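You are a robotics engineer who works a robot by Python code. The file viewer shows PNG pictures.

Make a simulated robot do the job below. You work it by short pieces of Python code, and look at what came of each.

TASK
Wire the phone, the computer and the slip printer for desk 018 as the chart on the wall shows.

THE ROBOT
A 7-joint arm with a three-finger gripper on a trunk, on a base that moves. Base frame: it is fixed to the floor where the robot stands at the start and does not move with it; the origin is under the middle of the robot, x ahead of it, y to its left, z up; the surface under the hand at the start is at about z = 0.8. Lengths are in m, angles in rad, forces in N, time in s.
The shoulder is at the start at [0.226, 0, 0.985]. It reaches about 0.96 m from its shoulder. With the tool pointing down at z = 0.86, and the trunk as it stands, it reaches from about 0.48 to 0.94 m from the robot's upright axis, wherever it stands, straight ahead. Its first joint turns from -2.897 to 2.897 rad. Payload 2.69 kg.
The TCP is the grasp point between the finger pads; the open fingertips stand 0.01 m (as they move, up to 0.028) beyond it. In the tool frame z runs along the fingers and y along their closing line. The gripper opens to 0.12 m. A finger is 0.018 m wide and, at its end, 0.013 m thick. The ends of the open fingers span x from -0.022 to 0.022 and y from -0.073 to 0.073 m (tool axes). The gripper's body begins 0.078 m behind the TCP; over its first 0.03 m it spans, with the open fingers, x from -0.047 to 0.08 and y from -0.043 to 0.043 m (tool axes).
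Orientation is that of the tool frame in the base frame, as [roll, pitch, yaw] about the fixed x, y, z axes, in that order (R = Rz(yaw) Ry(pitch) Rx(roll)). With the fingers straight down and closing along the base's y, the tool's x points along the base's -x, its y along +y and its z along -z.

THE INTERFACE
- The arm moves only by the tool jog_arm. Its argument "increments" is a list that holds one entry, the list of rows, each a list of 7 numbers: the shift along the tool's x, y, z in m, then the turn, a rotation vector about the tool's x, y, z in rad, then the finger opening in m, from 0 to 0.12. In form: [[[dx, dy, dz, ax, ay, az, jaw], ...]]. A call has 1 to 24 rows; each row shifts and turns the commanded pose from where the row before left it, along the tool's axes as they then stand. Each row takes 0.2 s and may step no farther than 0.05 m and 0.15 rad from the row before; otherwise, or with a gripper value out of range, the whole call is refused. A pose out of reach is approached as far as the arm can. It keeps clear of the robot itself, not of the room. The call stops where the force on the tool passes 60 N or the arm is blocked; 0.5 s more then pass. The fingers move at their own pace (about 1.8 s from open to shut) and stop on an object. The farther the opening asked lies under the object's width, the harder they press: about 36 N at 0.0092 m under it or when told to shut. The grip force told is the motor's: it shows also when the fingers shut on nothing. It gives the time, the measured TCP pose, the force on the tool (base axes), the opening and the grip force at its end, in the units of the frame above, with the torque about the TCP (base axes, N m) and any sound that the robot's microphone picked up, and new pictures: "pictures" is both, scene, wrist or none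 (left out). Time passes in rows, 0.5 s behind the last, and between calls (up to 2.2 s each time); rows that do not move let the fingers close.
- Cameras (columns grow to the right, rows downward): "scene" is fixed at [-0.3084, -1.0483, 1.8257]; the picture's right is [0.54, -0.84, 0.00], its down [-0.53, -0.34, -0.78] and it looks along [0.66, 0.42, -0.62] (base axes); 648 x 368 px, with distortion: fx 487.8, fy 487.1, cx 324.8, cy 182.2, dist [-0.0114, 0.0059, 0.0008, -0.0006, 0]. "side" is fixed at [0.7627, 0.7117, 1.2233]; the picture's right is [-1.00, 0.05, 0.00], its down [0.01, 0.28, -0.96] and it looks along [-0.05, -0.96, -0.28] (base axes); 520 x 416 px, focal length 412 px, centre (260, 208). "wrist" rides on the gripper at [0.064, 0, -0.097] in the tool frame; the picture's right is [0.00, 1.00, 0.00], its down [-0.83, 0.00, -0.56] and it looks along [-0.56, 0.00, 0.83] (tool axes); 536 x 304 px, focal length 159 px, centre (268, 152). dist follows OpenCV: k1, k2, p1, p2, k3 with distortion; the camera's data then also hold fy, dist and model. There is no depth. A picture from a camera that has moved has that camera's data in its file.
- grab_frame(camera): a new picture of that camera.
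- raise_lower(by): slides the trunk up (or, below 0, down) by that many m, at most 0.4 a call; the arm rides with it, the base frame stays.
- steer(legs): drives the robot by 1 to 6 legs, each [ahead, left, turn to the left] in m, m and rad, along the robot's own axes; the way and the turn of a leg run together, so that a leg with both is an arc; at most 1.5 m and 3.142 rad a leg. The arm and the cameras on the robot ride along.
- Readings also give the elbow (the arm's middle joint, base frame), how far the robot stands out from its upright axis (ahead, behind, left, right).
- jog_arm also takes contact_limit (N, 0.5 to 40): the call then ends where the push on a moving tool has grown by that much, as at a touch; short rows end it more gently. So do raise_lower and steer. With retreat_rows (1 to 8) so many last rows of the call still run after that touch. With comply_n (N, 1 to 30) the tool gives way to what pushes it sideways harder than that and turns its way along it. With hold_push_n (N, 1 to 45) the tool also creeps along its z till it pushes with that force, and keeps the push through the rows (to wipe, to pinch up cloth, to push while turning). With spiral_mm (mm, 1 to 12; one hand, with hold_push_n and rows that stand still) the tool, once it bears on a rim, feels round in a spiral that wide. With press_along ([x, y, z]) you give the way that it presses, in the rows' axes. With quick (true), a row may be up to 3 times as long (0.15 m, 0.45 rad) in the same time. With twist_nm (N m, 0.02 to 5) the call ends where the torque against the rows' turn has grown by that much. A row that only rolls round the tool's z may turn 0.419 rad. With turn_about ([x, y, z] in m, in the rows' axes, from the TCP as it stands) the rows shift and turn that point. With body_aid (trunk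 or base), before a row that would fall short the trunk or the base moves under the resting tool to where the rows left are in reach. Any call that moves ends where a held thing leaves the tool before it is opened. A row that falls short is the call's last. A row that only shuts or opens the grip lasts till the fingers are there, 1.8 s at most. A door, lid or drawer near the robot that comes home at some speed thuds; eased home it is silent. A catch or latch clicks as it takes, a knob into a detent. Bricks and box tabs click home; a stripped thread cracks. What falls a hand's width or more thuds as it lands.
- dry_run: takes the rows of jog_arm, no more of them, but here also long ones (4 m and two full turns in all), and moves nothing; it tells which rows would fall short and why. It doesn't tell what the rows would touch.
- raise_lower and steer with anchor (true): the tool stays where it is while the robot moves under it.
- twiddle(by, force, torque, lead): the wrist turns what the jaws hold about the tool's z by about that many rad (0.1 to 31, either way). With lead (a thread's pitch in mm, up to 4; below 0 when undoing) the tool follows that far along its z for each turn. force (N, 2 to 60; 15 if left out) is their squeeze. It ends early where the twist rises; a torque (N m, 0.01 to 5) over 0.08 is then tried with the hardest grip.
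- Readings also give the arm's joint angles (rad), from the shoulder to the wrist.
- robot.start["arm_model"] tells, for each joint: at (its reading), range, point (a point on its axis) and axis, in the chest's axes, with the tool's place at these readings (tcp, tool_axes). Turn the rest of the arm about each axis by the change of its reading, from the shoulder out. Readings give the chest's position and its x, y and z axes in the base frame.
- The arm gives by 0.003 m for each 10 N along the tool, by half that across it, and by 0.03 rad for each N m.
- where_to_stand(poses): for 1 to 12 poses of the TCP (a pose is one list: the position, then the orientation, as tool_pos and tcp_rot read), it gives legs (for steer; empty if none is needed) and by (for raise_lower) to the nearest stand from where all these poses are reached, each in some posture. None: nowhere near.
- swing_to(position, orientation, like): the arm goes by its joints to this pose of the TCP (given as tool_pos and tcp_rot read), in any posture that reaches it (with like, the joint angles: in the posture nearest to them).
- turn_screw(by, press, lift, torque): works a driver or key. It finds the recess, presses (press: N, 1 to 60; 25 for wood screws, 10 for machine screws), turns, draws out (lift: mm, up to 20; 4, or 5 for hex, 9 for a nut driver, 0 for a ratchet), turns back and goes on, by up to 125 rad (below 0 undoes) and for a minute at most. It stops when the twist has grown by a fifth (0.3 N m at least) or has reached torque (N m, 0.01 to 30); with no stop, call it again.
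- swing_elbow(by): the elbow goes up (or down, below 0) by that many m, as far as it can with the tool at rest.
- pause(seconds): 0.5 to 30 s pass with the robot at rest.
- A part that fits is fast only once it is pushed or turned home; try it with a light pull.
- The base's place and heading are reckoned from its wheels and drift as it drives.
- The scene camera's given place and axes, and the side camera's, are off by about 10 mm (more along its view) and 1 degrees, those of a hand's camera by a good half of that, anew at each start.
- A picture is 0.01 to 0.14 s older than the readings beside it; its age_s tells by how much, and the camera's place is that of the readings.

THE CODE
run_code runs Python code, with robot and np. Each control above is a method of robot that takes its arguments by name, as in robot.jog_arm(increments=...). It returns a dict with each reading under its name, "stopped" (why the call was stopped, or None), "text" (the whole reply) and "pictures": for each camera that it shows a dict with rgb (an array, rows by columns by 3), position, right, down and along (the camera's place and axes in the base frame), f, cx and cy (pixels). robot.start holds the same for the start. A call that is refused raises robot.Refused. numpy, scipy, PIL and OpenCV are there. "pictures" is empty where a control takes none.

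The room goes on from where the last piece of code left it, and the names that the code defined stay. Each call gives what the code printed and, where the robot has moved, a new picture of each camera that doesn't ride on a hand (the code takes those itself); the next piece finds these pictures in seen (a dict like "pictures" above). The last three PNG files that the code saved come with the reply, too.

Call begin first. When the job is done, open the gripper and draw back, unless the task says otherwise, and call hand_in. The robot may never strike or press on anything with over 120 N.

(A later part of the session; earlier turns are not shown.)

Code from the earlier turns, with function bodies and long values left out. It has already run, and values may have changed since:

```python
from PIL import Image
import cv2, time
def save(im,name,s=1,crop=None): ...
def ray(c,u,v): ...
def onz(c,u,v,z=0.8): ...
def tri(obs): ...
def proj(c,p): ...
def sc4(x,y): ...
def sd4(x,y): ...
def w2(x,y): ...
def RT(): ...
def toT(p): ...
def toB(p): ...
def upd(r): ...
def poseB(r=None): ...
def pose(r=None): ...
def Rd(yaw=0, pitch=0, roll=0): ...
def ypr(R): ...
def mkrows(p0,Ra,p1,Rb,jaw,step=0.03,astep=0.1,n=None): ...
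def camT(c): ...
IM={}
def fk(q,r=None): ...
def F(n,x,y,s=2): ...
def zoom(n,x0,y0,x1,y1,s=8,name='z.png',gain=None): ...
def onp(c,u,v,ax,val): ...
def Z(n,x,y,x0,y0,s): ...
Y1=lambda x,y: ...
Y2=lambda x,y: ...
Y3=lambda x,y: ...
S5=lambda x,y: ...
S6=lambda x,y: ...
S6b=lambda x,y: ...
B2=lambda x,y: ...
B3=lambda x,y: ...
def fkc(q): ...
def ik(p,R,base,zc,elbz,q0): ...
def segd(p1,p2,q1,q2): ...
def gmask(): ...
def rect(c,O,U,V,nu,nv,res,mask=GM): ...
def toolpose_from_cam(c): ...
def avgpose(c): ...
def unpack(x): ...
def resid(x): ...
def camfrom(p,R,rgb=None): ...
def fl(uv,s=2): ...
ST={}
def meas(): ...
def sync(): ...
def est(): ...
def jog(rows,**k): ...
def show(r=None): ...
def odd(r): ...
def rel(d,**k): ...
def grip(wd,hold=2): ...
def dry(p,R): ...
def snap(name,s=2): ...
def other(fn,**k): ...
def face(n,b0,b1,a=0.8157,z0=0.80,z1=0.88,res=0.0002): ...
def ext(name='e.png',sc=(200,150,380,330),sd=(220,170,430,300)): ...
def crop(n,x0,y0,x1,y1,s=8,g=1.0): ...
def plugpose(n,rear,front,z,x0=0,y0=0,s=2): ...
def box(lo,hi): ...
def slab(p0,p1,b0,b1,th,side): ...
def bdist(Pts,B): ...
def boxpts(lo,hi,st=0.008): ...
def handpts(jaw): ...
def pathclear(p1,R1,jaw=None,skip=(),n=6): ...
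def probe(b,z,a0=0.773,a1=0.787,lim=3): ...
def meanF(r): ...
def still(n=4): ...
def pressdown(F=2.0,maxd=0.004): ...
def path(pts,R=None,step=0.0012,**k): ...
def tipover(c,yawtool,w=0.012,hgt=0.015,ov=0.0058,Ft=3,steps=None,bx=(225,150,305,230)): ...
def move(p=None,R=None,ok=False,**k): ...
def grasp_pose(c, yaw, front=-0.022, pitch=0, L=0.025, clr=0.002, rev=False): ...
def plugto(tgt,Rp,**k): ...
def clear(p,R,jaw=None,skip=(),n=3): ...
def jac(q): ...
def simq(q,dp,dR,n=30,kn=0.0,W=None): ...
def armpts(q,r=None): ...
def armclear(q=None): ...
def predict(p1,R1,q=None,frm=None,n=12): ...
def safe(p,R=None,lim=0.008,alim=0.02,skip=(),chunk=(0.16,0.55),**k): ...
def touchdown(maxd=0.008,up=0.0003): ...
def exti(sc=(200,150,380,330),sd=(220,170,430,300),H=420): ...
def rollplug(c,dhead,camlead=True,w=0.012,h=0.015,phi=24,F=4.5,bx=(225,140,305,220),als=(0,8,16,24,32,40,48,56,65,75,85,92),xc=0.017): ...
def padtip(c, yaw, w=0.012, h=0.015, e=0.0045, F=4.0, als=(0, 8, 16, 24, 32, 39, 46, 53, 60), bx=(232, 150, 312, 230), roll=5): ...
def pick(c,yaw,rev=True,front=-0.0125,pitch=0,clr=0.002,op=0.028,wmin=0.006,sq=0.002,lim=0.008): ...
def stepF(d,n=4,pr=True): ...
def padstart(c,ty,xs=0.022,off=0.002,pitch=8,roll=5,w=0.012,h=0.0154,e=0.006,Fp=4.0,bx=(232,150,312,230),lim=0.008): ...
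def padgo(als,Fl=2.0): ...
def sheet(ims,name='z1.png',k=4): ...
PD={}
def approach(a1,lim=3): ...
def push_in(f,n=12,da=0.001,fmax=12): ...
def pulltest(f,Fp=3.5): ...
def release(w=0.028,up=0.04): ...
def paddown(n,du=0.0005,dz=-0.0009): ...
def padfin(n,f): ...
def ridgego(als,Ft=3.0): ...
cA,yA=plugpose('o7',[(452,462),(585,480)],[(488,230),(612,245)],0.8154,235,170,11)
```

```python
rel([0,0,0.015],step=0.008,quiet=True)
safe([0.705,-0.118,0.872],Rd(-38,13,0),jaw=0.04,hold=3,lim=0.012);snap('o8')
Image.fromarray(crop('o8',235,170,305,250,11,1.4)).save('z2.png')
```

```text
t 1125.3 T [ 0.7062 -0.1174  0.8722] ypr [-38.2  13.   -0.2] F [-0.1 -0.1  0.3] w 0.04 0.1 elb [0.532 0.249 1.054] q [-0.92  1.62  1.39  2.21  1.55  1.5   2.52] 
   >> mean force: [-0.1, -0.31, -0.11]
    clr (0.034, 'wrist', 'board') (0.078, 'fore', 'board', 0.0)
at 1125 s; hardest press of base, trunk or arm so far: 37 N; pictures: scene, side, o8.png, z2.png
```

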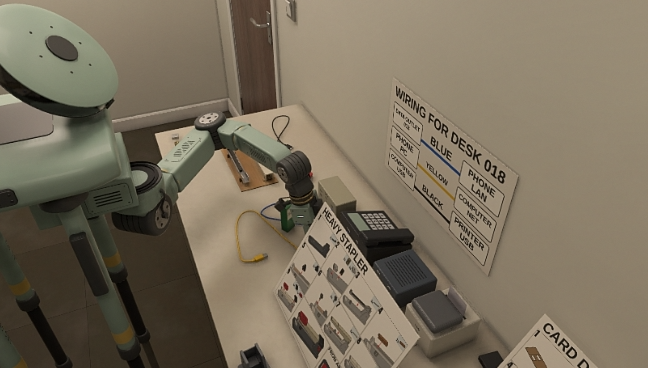

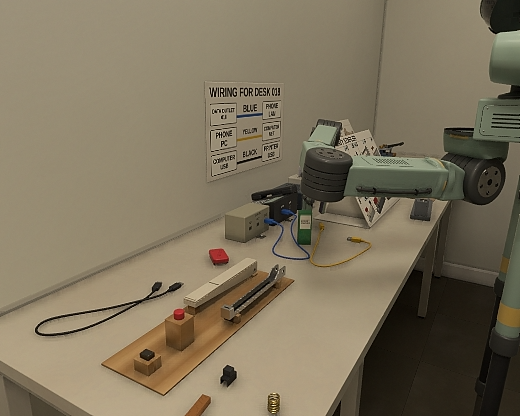

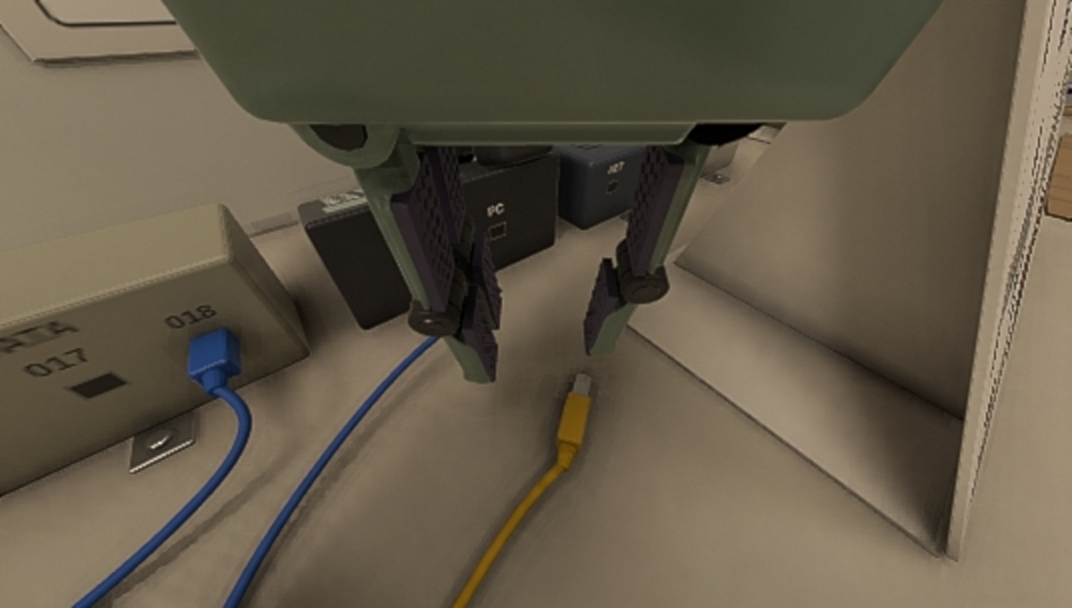

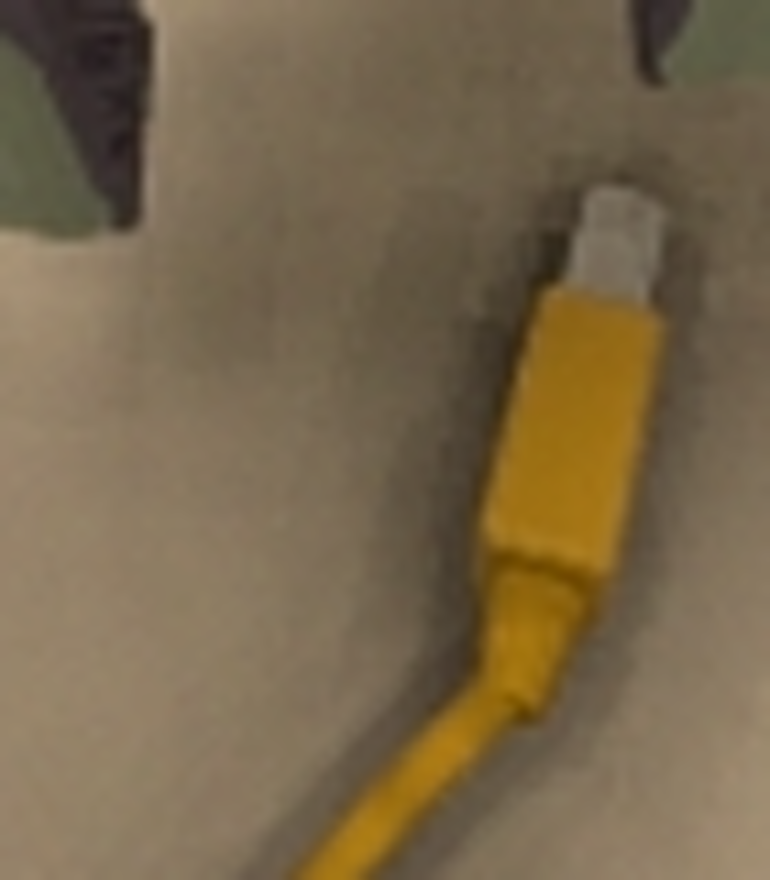

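```python
cA,yA=plugpose('o8',[(482,535),(615,568)],[(542,283),(665,308)],0.8154,235,170,11)
for xs,pit,ro in ((-0.022,-13,4),(-0.022,-13,0),(0.022,13,4)):
    R=Rd(yA+180,pit,ro);Rl=Rd(yA+180,0)
    E=np.r_[cA[:2],0.8154]+Rl[:,0]*np.sign(xs)*0.006
    p=E-R@np.array([xs,0,0.0265]);p2=p+Rl[:,1]*0.022+[0,0,-0.006]
    print(xs,pit,ro,clear(p,R,0),clear(p2,R,0))
```

```text
rear [ 0.6742 -0.11    0.8154] front [ 0.689  -0.1302  0.8154] len 0.0250 yaw -53.8 widths 0.0113 0.0116
-0.022 -13 4 [(0.039, 'wrist', 'board'), (0.04, 'cam', 'board'), (0.044, 'body', 'board')] [(0.023, 'cam', 'board'), (0.027, 'body', 'board'), (0.03, 'wrist', 'board')]
-0.022 -13 0 [(0.029, 'cam', 'board'), (0.033, 'wrist', 'board'), (0.037, 'body', 'board')] [(0.012, 'cam', 'board'), (0.021, 'body', 'board'), (0.028, 'wrist', 'board')]
0.022 13 4 [(-0.003, 'wrist', 'board'), (0.023, 'body', 'board'), (0.046, 'cam', 'handset')] [(-0.003, 'wrist', 'board'), (0.006, 'body', 'board'), (0.032, 'cam', 'board')]
at 1125 s; hardest press of base, trunk or arm so far: 37 N; pictures: none, as the robot has not moved
```

```python
safe([0.72,-0.07,0.90],Rd(-15,0),jaw=0.0,quiet=True)
safe([0.72,-0.07,0.90],Rd(70,0),quiet=True)
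safe([0.71,-0.085,0.90],Rd(yA+180,-13,4),quiet=True)
padstart(cA,yA+180,xs=-0.022,off=-0.006,pitch=-13,roll=4,bx=(232,135,312,215),lim=0.012)
padgo([8,16,24,32]);ridgego([39,46,53])
sheet(PD['ims'])
```

```text
contact 10 [ 0.     -0.     -0.0028] [ 0.1231 -0.2185  5.15  ]
   8 0.2 [1.  1.4 5.6] [ 0.6871 -0.1278  0.8447]
   16 0.4 [ 0.8 -0.2  5. ] [ 0.6846 -0.1296  0.8443]
   24 0.2 [1.  1.7 5.8] [ 0.683  -0.1307  0.845 ]
   32 0.1 [0.7 1.7 7.7] [ 0.6816 -0.1317  0.846 ]
  r 39 0.7 [-0.5  0.3  8.1] [ 0.6782 -0.1337  0.8463]
  r 46 0.5 [-1.1  1.1  5.2] [ 0.6772 -0.1358  0.8453]
  r 53 0.0 [-0.9  0.   2.6] [ 0.6751 -0.1362  0.8465]
at 1156 s; hardest press of base, trunk or arm so far: 37 N; pictures: scene, side, z1.png
```

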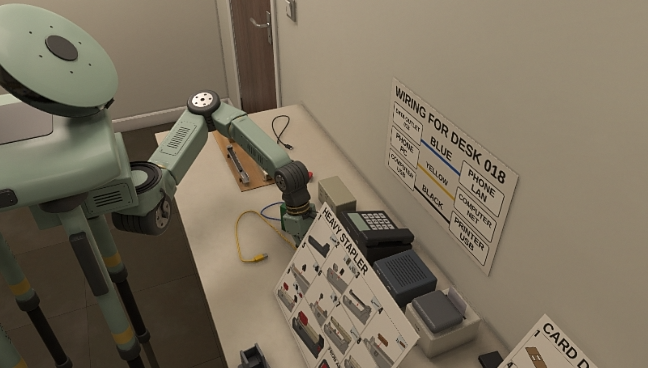

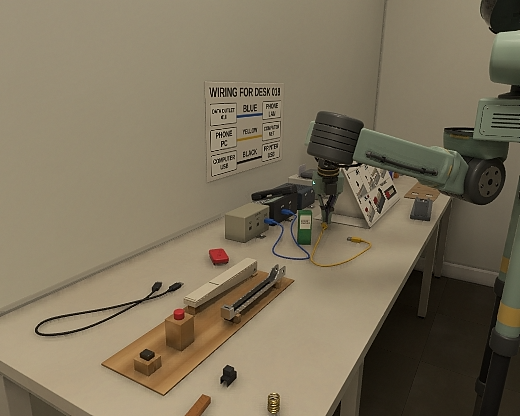

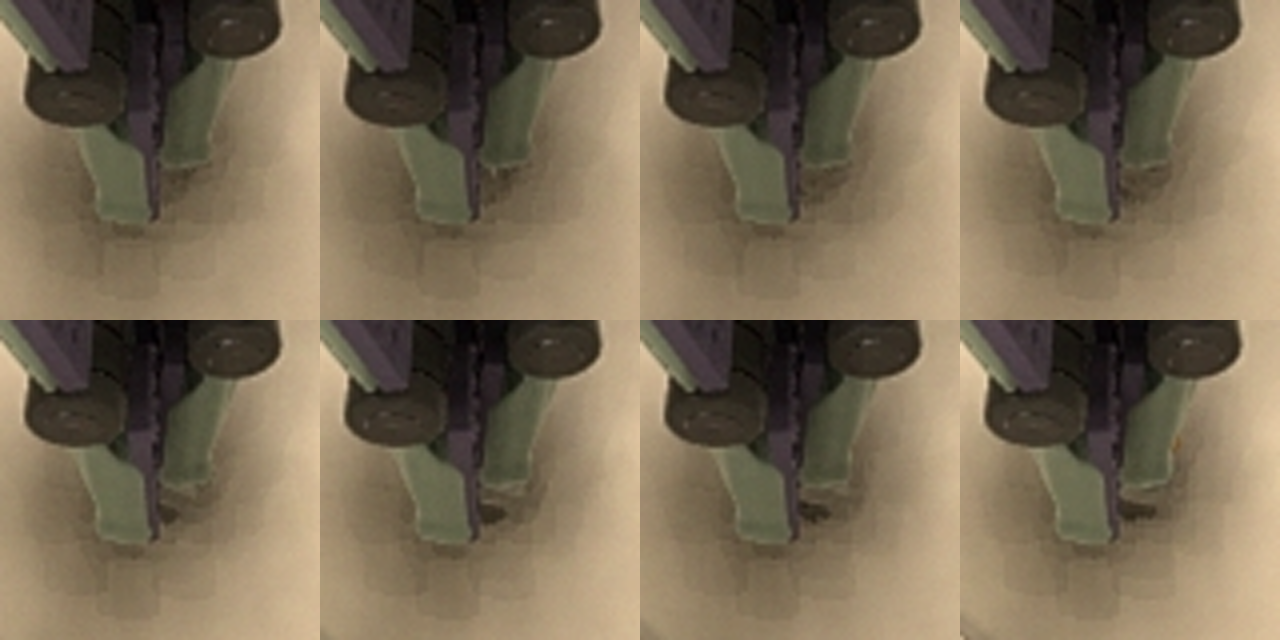

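```python
PD['ims']=[];ridgego([58,63,68,73,78,83,88])
other(robot.pause,seconds=12)
for dz in (0.001,0.001,0.001,0.001,0.001,0.002,0.004,0.008,0.01):
    f,r=stepF([0,0,dz]);snap('u',0);PD['ims'].append(crop('u',232,135,312,215,4,1.8))
sheet(PD['ims'])
```

```text
r 58 -0.6 [-0.1 -1.   1.8] [ 0.6749 -0.1374  0.843 ]
  r 63 -0.9 [-0.3 -0.5  1.4] [ 0.673 -0.138  0.844]
  r 68 -1.1 [-0.4 -0.6  1.9] [ 0.6719 -0.1393  0.8435]
  r 73 -1.1 [-1.1 -0.7  2.2] [ 0.6697 -0.1404  0.8421]
  r 78 -1.2 [0.2 0.2 0.1] [ 0.6698 -0.1399  0.8395]
  r 83 -1.7 [2.  1.5 4.8] [ 0.67   -0.1413  0.8388]
  r 88 -0.9 [1.8 2.7 7.1] [ 0.6697 -0.1415  0.839 ]
t 1175.7 T [ 0.6697 -0.1415  0.839 ] ypr [126.5 -12.9   3.4] F [2.3 2.7 6.8] w 0.0003 28.9 elb [0.522 0.24  1.128] q [-0.92  1.84  1.59  2.26  1.4   1.16 -0.38] 
   >> mean force: [3.4, 0.91, 6.94]
   [0.    0.    0.001] [ 0.6676 -0.1424  0.8391] [1.3 0.6 2.7] [] None
   [0.    0.    0.001] [ 0.6677 -0.1421  0.8395] [ 0.2 -0.3  0.6] [] None
   [0.    0.    0.001] [ 0.6677 -0.1421  0.8395] [-0.2 -0.3  0.2] [] None
   [0.    0.    0.001] [ 0.6671 -0.1429  0.8419] [-0.1 -0.2  0.1] [] None
   [0.    0.    0.001] [ 0.6676 -0.1418  0.8423] [-0.2 -0.2  0.5] [] None
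   [0.    0.    0.002] [ 0.6684 -0.1414  0.8435] [ 0.1 -0.2 -0. ] [] None
   [0.    0.    0.004] [ 0.6684 -0.1414  0.8494] [ 0.1  0.  -0.1] [] None
   [0.    0.    0.008] [ 0.6678 -0.1433  0.8556] [0.1 0.2 0.2] [] None
   [0.   0.   0.01] [ 0.669  -0.1424  0.8658] [ 0.2 -0.3  0.5] [] None
at 1186 s; hardest press of base, trunk or arm so far: 37 N; pictures: scene, side, z1.png
```

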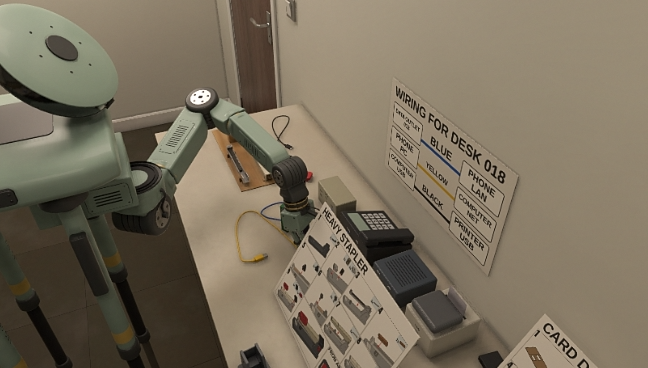

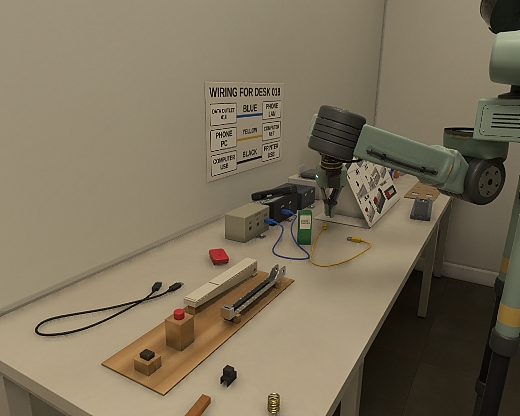

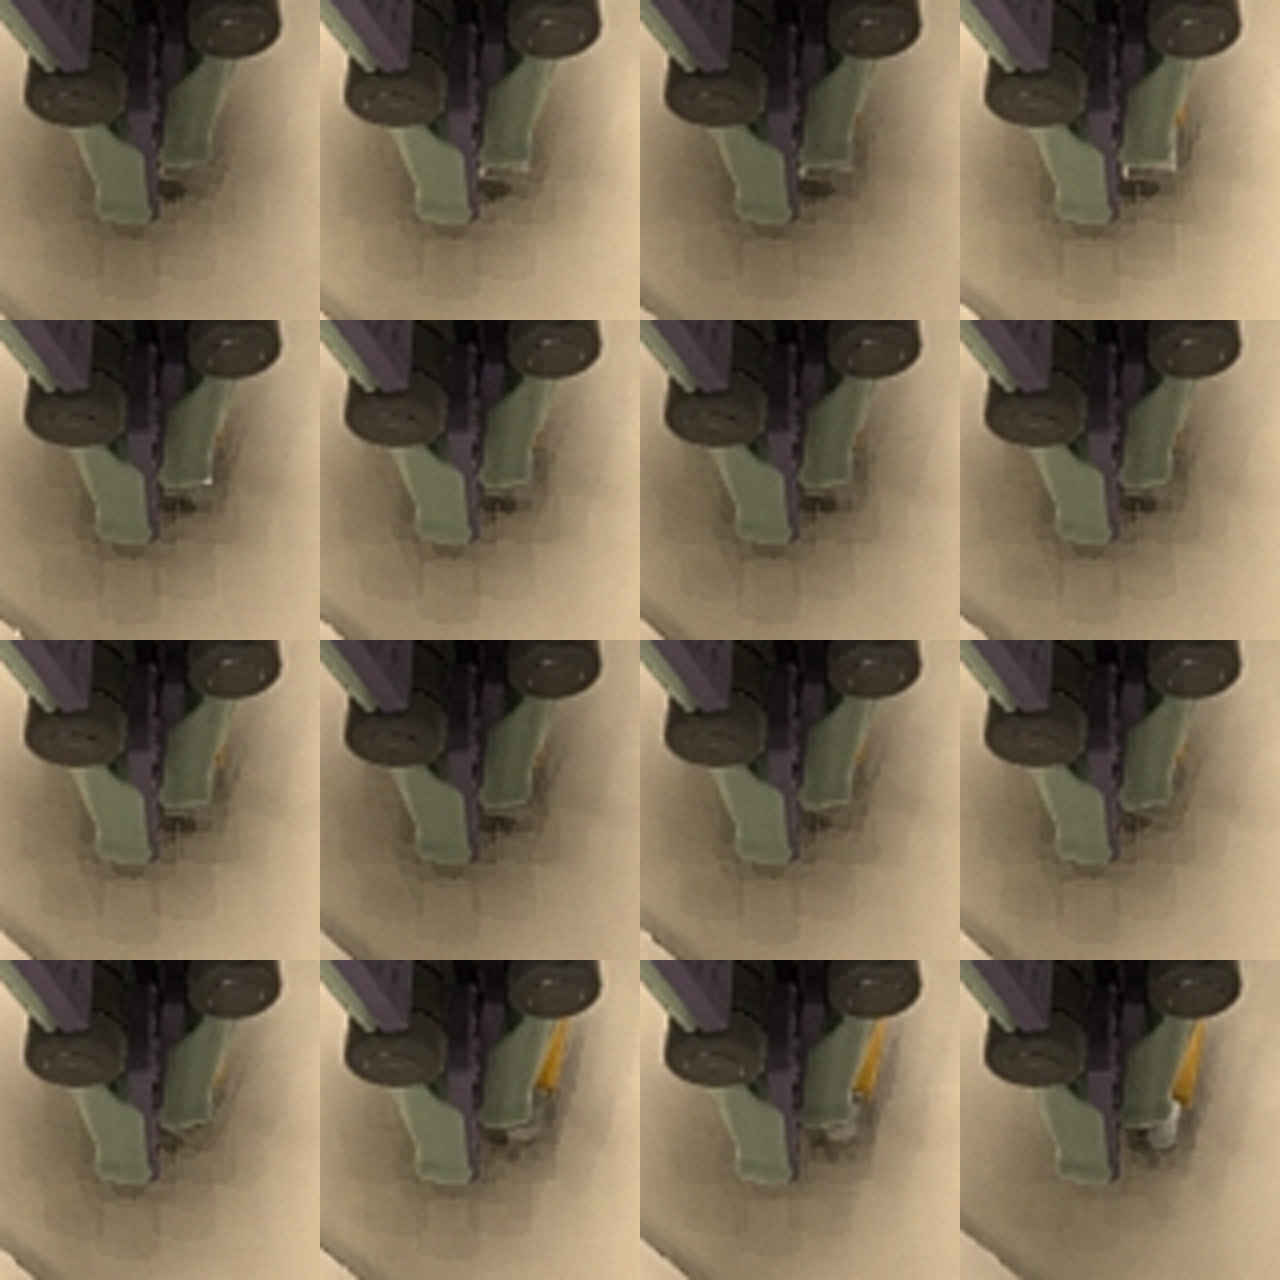

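```python
safe([0.665,-0.11,0.872],Rd(126,-13,4),jaw=0.05,hold=4,lim=0.012);snap('o9')
Image.fromarray(crop('o9',235,140,305,220,11,1.4)).save('z2.png')
```

```text
Traceback (most recent call last):
  File "code145", line 2, in <module>
    safe([0.665,-0.11,0.872],Rd(126,-13,4),jaw=0.05,hold=4,lim=0.012);snap('o9')
    ~~~~^^^^^^^^^^^^^^^^^^^^^^^^^^^^^^^^^^^^^^^^^^^^^^^^^^^^^^^^^^^^^
  File "code66", line 20, in safe
    if c[0]<lim: raise Exception('hand clearance %s'%(c,))
                 ^^^^^^^^^^^^^^^^^^^^^^^^^^^^^^^^^^^^^^^^^
Exception: hand clearance (0.01, 'cam', 'board')
at 1186 s; hardest press of base, trunk or arm so far: 37 N; pictures: none, as the robot has not moved
```

```python
safe([0.672,-0.112,0.868],Rd(126,-13,4),jaw=0.05,hold=4,lim=0.005,step=0.01);snap('o9')
Image.fromarray(crop('o9',235,140,305,220,11,1.4)).save('z2.png')
```

```text
t 1187.3 T [ 0.6718 -0.1124  0.8684] ypr [125.9 -13.2   3.9] F [-0.3  0.2 -0.6] w 0.0498 0.0 elb [0.495 0.261 1.135] q [-1.03  1.85  1.5   2.26  1.31  1.21 -0.27] 
   >> mean force: [-0.32, -0.09, 0.05]
    clr (0.011, 'cam', 'board') (0.102, 'fore', 'board', 0.0)
at 1187 s; hardest press of base, trunk or arm so far: 37 N; pictures: scene, side, o9.png, z2.png
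```

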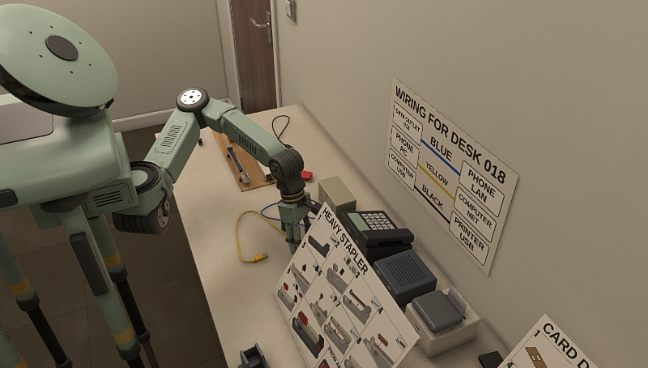

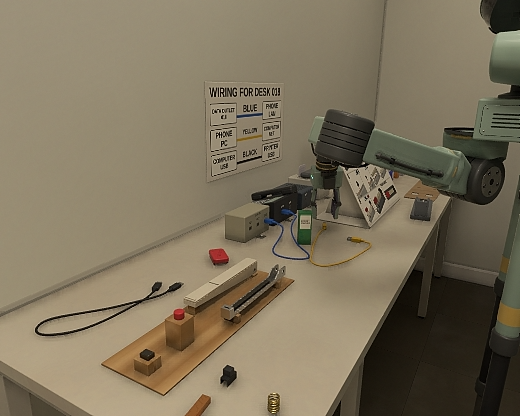

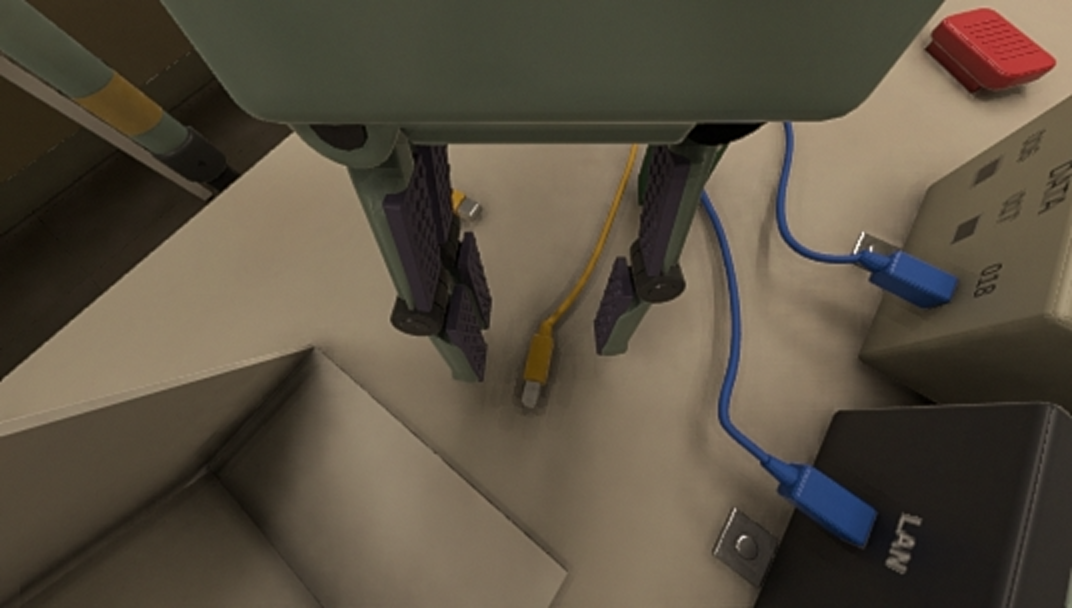

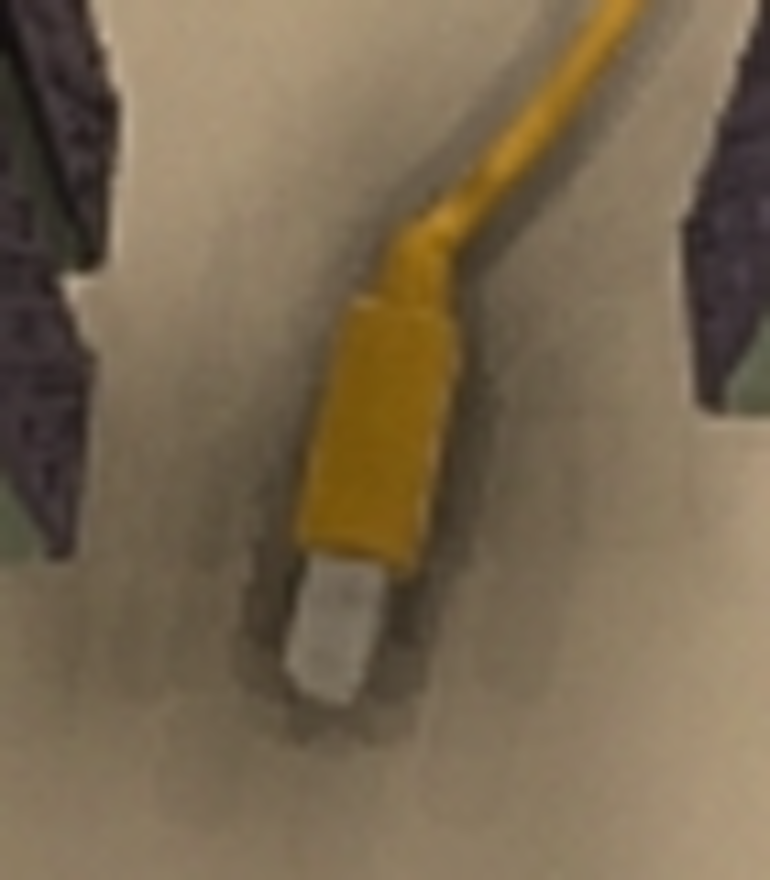

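```python
ks=list(IM.keys());print(ks)
ims=[]
for k in ks[:12]:
    a=IM[k]['rgb']
    if a.shape[:2]==(304,536):
        a=np.ascontiguousarray(a[::-1,::-1]);cv2.putText(a,str(k),(5,20),0,0.7,(255,255,255),2);ims.append(a)
sheet(ims,'z1.png',3)
```

```text
['s1', 's2', 's3', 's4', 's5', 's6', 's7', 'y1', 'y2', 'y3', 'b1', 'b2', 'b3', 'c0', 'c1', 'c2', 'c3', 'c4', 'c5', 'c6', 'c7', 't1', 't2', 't3', 't4', 't5', 't6', 't7', 't8', 't9', 'u0', 'u1', 'u2', 'u3', 'u4', 'u5', 'u6', 'u7', 'v0', 'v1', 'v2', 'v3', 'v4', 'v5', 'v6', 'v7', 'v8', 'v9', 'w1', 'w2', 'u8', 'u', 'd1', 'd2', 'd3', 'd4', 'd5', 'd6', 'd7', 'd8', 'd9', 'd10', 'g0', 'g1', 'k1', 'k2', 'k3', 'm0', 'm1', 'm2', 'm3', 'm4', 'm5', 'm6', 'm7', 'm8', 'm9', 'n0', 'n1', 'n2', 'n3', 'n4', 'n5', 'n6', 'n7', 'n8', 'n9', 'o0', 'o1', 'o2', 'o3', 'o4', 'o5', 'o6', 'o7', 'o8', 'o9']
at 1187 s; hardest press of base, trunk or arm so far: 37 N; pictures: z1.png
```

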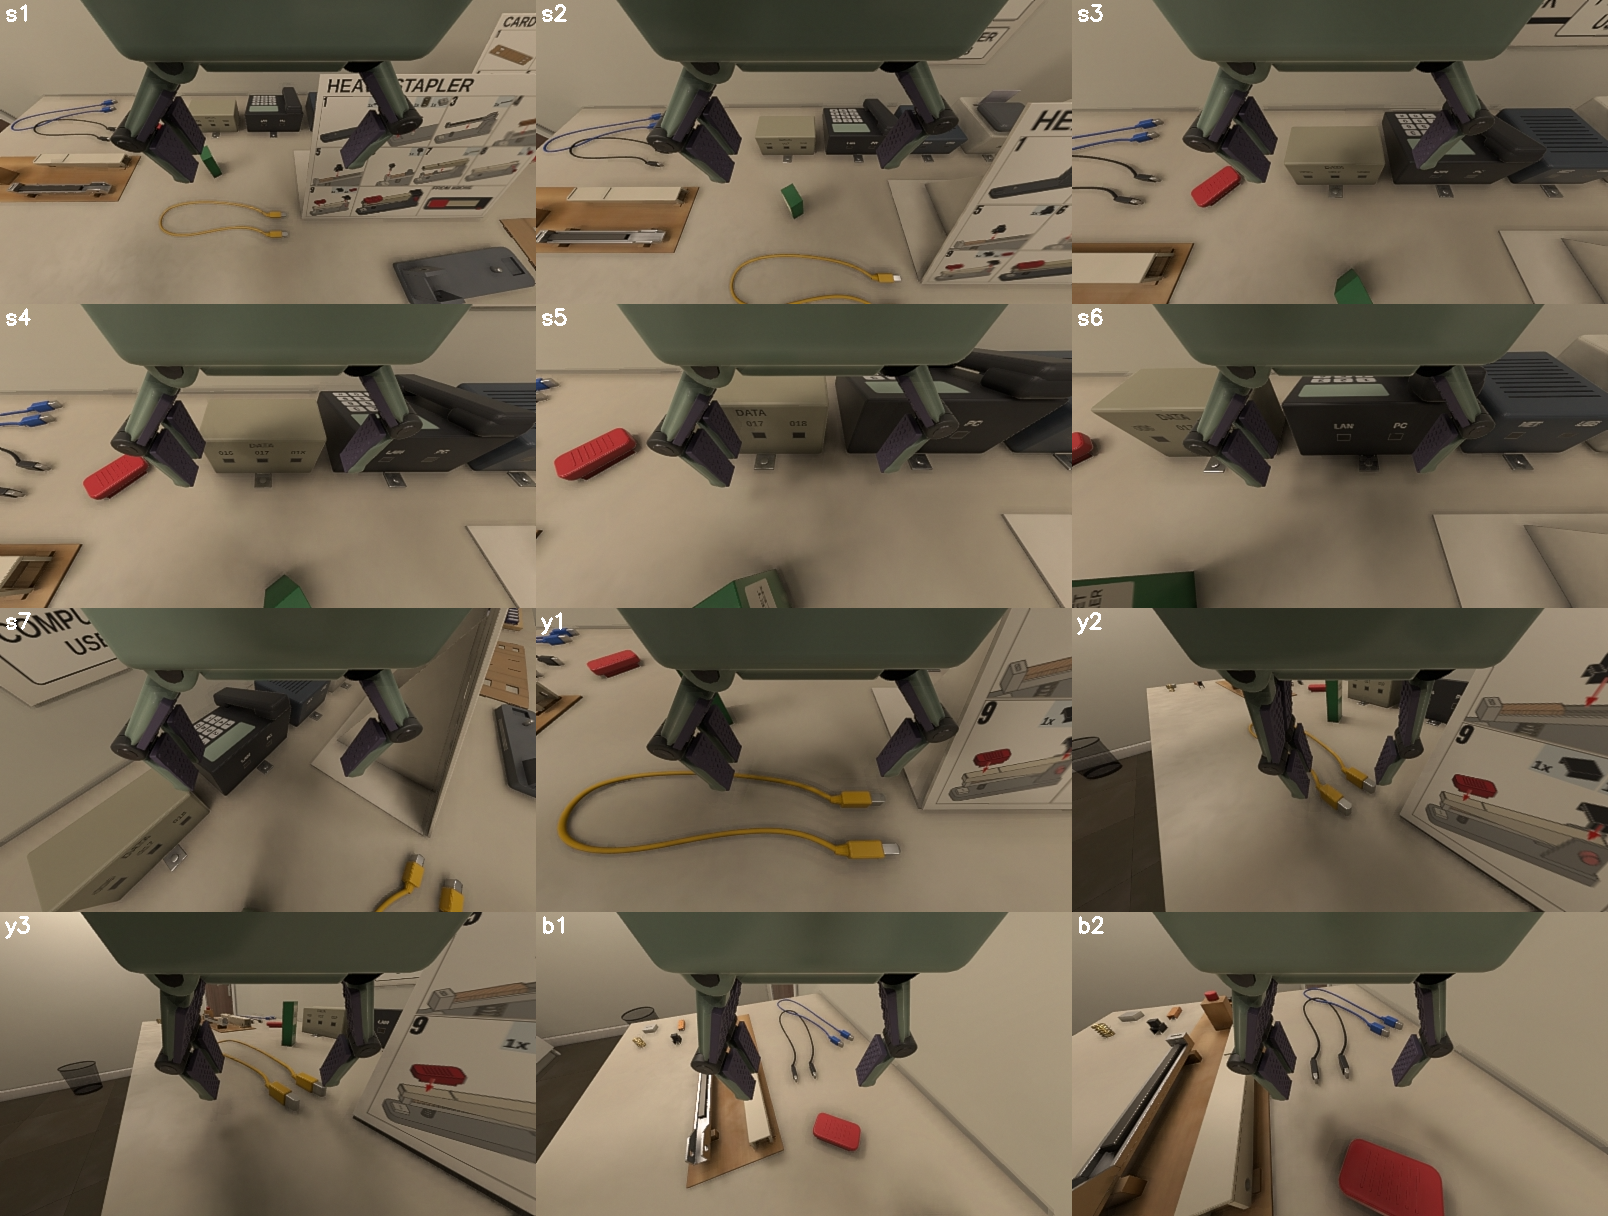

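```python
Image.fromarray(crop('y1',270,165,375,265,9,1.3)).save('z1.png')
Image.fromarray(np.hstack([crop('y2',225,140,315,220,7,1.4),crop('y3',250,140,340,220,7,1.4)])).save('z2.png')
Image.fromarray(np.hstack([crop('b3',200,60,400,220,5,1.3)])).save('z3.png')
```

```text
at 1187 s; hardest press of base, trunk or arm so far: 37 N; pictures: z1.png, z2.png, z3.png
```

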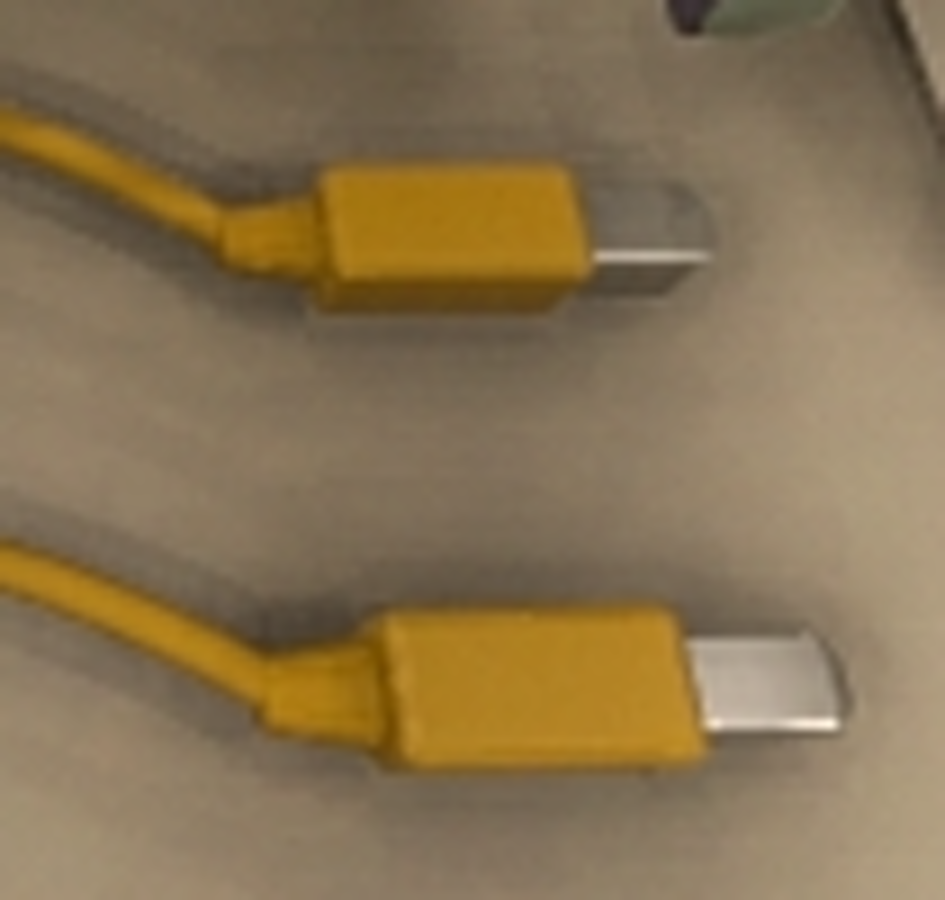

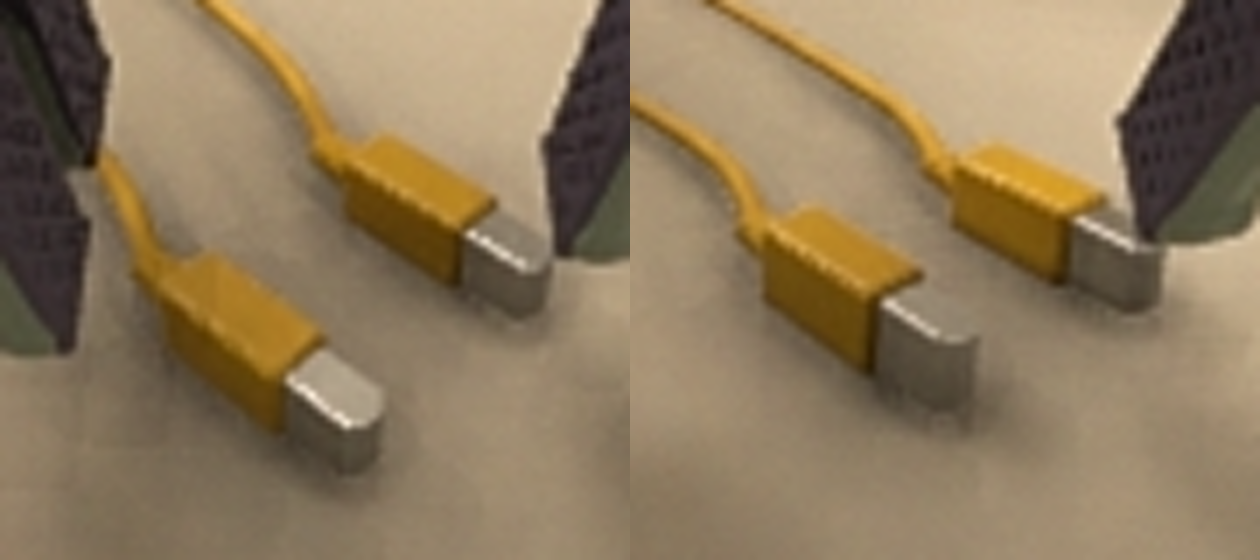

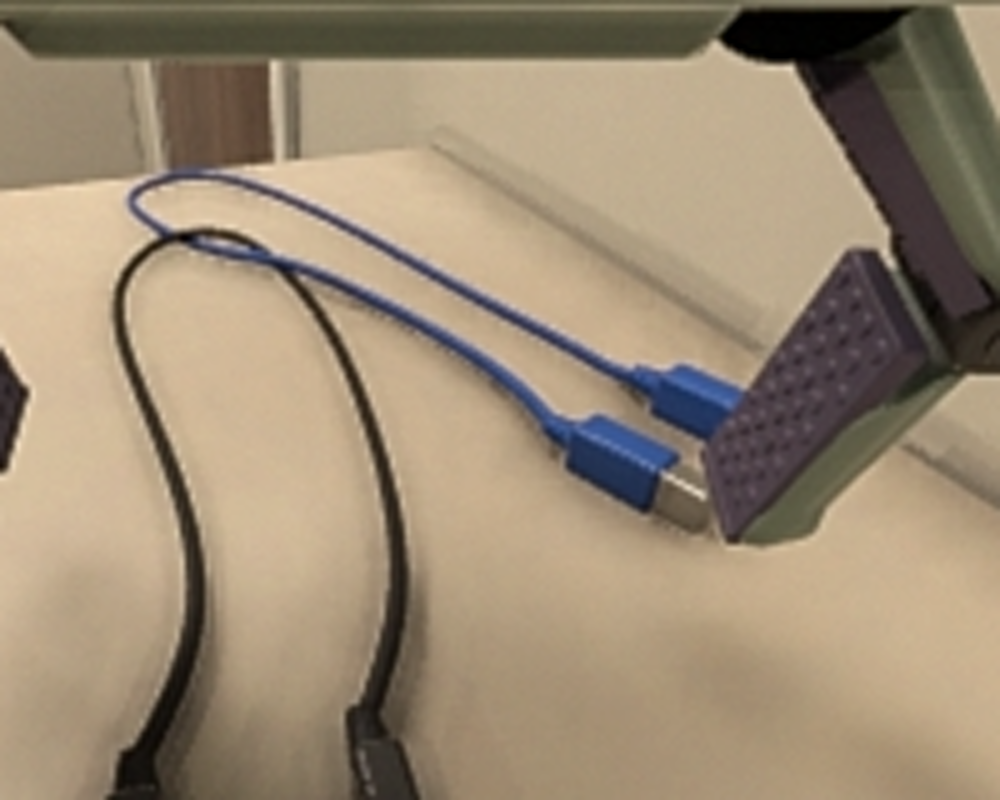

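```python
cA,yA=plugpose('o9',[(352,298),(462,312)],[(298,535),(420,558)],0.8154,235,140,11)
print([onz(*F('o9',x,y),0.802)[:2].round(3) for x,y in ((550,322),(585,280),(610,225),(635,150))],'B nose',onz(*F('o9',478,213),0.808))
for c,h in (((0.645,-0.065),25),((0.65,-0.09),25),((0.63,-0.10),25),((0.67,-0.09),15),((0.68,-0.10),15),((0.69,-0.10),20)):
    c=np.array(c);R=Rd(h,13,4);Rl=Rd(h,0);E=np.r_[c,0.8154]+Rl[:,0]*0.006
    p=E-R@np.array([0.022,0,0.0265]);p2=p+Rl[:,1]*0.022+[0,0,-0.006]
    pg,Rg=grasp_pose(np.r_[c,0]+Rl[:,1]*0.014,h,front=-0.0225,pitch=-10)
    print(c,h,clear(p,R,0,n=1),clear(p2,R,0,n=1),clear(pg,Rg,0.03,n=2))
```

```text
rear [ 0.6692 -0.1117  0.8154] front [ 0.6796 -0.1342  0.8154] len 0.0247 yaw -65.2 widths 0.0114 0.0122
[array([ 0.665, -0.1  ]), array([ 0.667, -0.065]), array([ 0.658, -0.021]), array([0.639, 0.045])] B nose [ 0.579  -0.0659  0.808 ]
[ 0.645 -0.065] 25 [(0.042, 'fing', 'green')] [(0.022, 'fing', 'green')] [(0.005, 'body', 'green'), (0.014, 'side', 'green')]
[ 0.65 -0.09] 25 [(0.037, 'body', 'board')] [(0.043, 'body', 'green')] [(0.027, 'body', 'green'), (0.032, 'side', 'green')]
[ 0.63 -0.1 ] 25 [(0.032, 'body', 'board')] [(0.052, 'body', 'board')] [(0.039, 'body', 'green'), (0.041, 'side', 'green')]
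[ 0.67 -0.09] 15 [(0.04, 'body', 'board')] [(0.042, 'body', 'green')] [(0.03, 'body', 'green'), (0.042, 'side', 'green')]
[ 0.68 -0.1 ] 15 [(0.028, 'wrist', 'board')] [(0.048, 'wrist', 'board')] [(0.039, 'body', 'green'), (0.054, 'side', 'green')]
[ 0.69 -0.1 ] 20 [(0.019, 'wrist', 'board')] [(0.04, 'wrist', 'board')] [(0.038, 'body', 'green'), (0.053, 'side', 'green')]
at 1187 s; hardest press of base, trunk or arm so far: 37 N; pictures: none, as the robot has not moved
```

```python
safe([0.676,-0.115,0.865],Rd(yA+180,-13,0),jaw=0.028,lim=0.008,quiet=True)
p,R=pick(cA,yA,rev=True,pitch=-13,op=0.028,sq=0.004,clr=0.001)
print(p,clear(p,R))
```

```text
t 1190.6 T [ 0.6714 -0.1161  0.832 ] ypr [114.6 -13.1  -0.2] F [0.4 0.1 0.4] w 0.0213 0.1 elb [0.505 0.259 1.114] q [-0.99  1.81  1.59  2.28  1.43  1.18 -0.12] 
   >> mean force: [-0.09, 0.1, 0.29]
t 1192.0 T [ 0.6714 -0.1161  0.8319] ypr [114.6 -13.1  -0.2] F [ 1.1 -0.1 -0.1] w 0.0119 27.5 elb [0.505 0.259 1.114] q [-0.99  1.81  1.59  2.28  1.43  1.18 -0.12] 
   >> mean force: [-0.03, -0.1, 0.32]
[ 0.6717 -0.1172  0.8332] [(0.02, 'cam', 'board'), (0.047, 'side', 'green'), (0.049, 'body', 'board')]
at 1192 s; hardest press of base, trunk or arm so far: 37 N; pictures: scene, side, g.png
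```

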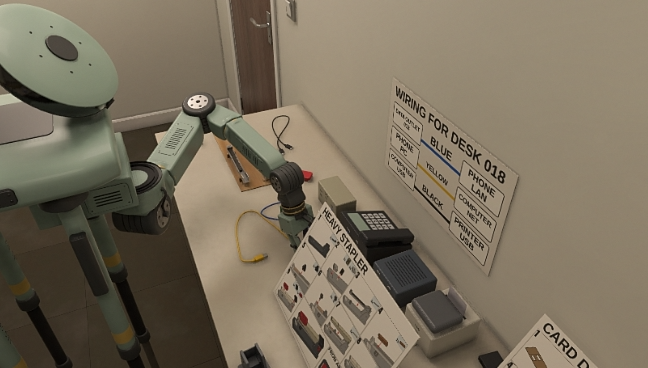

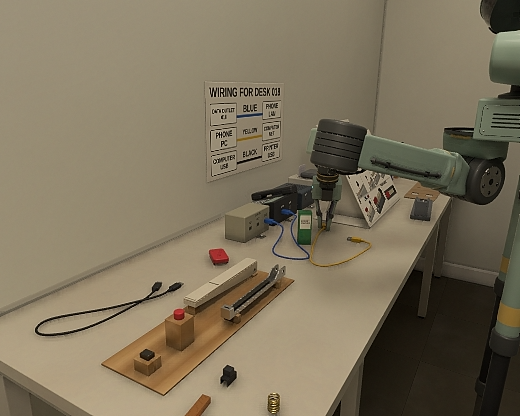

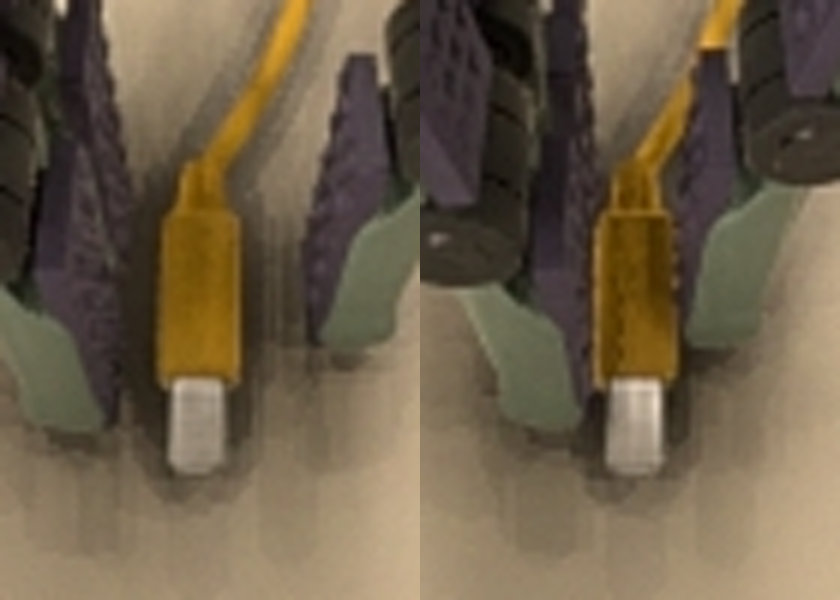

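```python
rel([0,0,0.0025],quiet=True)
for t in np.linspace(0,1,7)[1:]:
    h=yA+(32-yA)*t;bt=np.array([0.665,-0.1025])*(1-t)+np.array([0.662,-0.111])*t
    q=bt+0.0162*np.array([np.cos(np.radians(h)),np.sin(np.radians(h))])
    safe([*q,0.835],Rd(h+180,-13),lim=0.008,quiet=True)
move([*q,0.8326],step=0.003,hold=3)
other(robot.pause,seconds=15);snap('p0',0)
for w in (0.012,0.016,0.021,0.028): grip(w,0)
rel([0,0,0.025],step=0.008,quiet=True,hold=2);snap('p1')
Image.fromarray(np.hstack([crop(n,225,120,325,230,6,1.7) for n in('p0','p1')])).save('g.png')
```

```text
t 1199.5 T [ 0.6755 -0.1033  0.8327] ypr [-148.2  -12.7   -0.2] F [ 0.4  0.5 -0.6] w 0.0124 28.4 elb [0.545 0.215 1.14 ] q [-0.82  1.88  1.62  2.28  1.57  1.43 -2.01] 
   >> mean force: [0.03, 0.33, -0.56]
t 1214.5 T [ 0.6756 -0.1033  0.8328] ypr [-148.2  -12.7   -0.2] F [ 0.5  0.7 -0.3] w 0.012 28.1 elb [0.545 0.215 1.14 ] q [-0.82  1.88  1.62  2.28  1.57  1.43 -2.01] 
   >> mean force: [0.02, -0.08, -0.18]
t 1215.4 T [ 0.6756 -0.1033  0.8328] ypr [-148.2  -12.7   -0.2] F [ 0.4 -0.8 -0.7] w 0.012 1.4 elb [0.545 0.215 1.14 ] q [-0.82  1.88  1.62  2.28  1.57  1.43 -2.01] 
   >> mean force: [0.17, 0.07, -0.24]
t 1216.0 T [ 0.6756 -0.1033  0.8328] ypr [-148.2  -12.7   -0.2] F [-0.2 -0.3 -0.4] w 0.0158 0.1 elb [0.545 0.215 1.14 ] q [-0.82  1.88  1.62  2.28  1.57  1.43 -2.01] 
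   >> mean force: [0.11, -0.1, -0.38]
t 1216.6 T [ 0.6756 -0.1033  0.8328] ypr [-148.2  -12.7   -0.2] F [ 0.1 -0.7 -0.3] w 0.0212 0.1 elb [0.545 0.215 1.14 ] q [-0.82  1.88  1.62  2.28  1.57  1.43 -2.01] 
   >> mean force: [-0.21, 0.16, 0.23]
t 1217.2 T [ 0.6756 -0.1033  0.8328] ypr [-148.2  -12.7   -0.2] F [ 0.4  1.  -0.9] w 0.0279 0.1 elb [0.545 0.215 1.14 ] q [-0.82  1.88  1.62  2.28  1.57  1.43 -2.01] 
   >> mean force: [-0.44, 0.2, -0.38]
t 1218.6 T [ 0.6757 -0.1044  0.8576] ypr [-148.2  -12.8   -0.2] F [-1.  -0.3  0.5] w 0.0279 0.1 elb [0.542 0.212 1.153] q [-0.83  1.91  1.55  2.27  1.5   1.46 -1.99] 
   >> mean force: [0.29, 0.12, 0.11]
at 1219 s; hardest press of base, trunk or arm so far: 37 N; pictures: scene, side, p1.png, g.png
```

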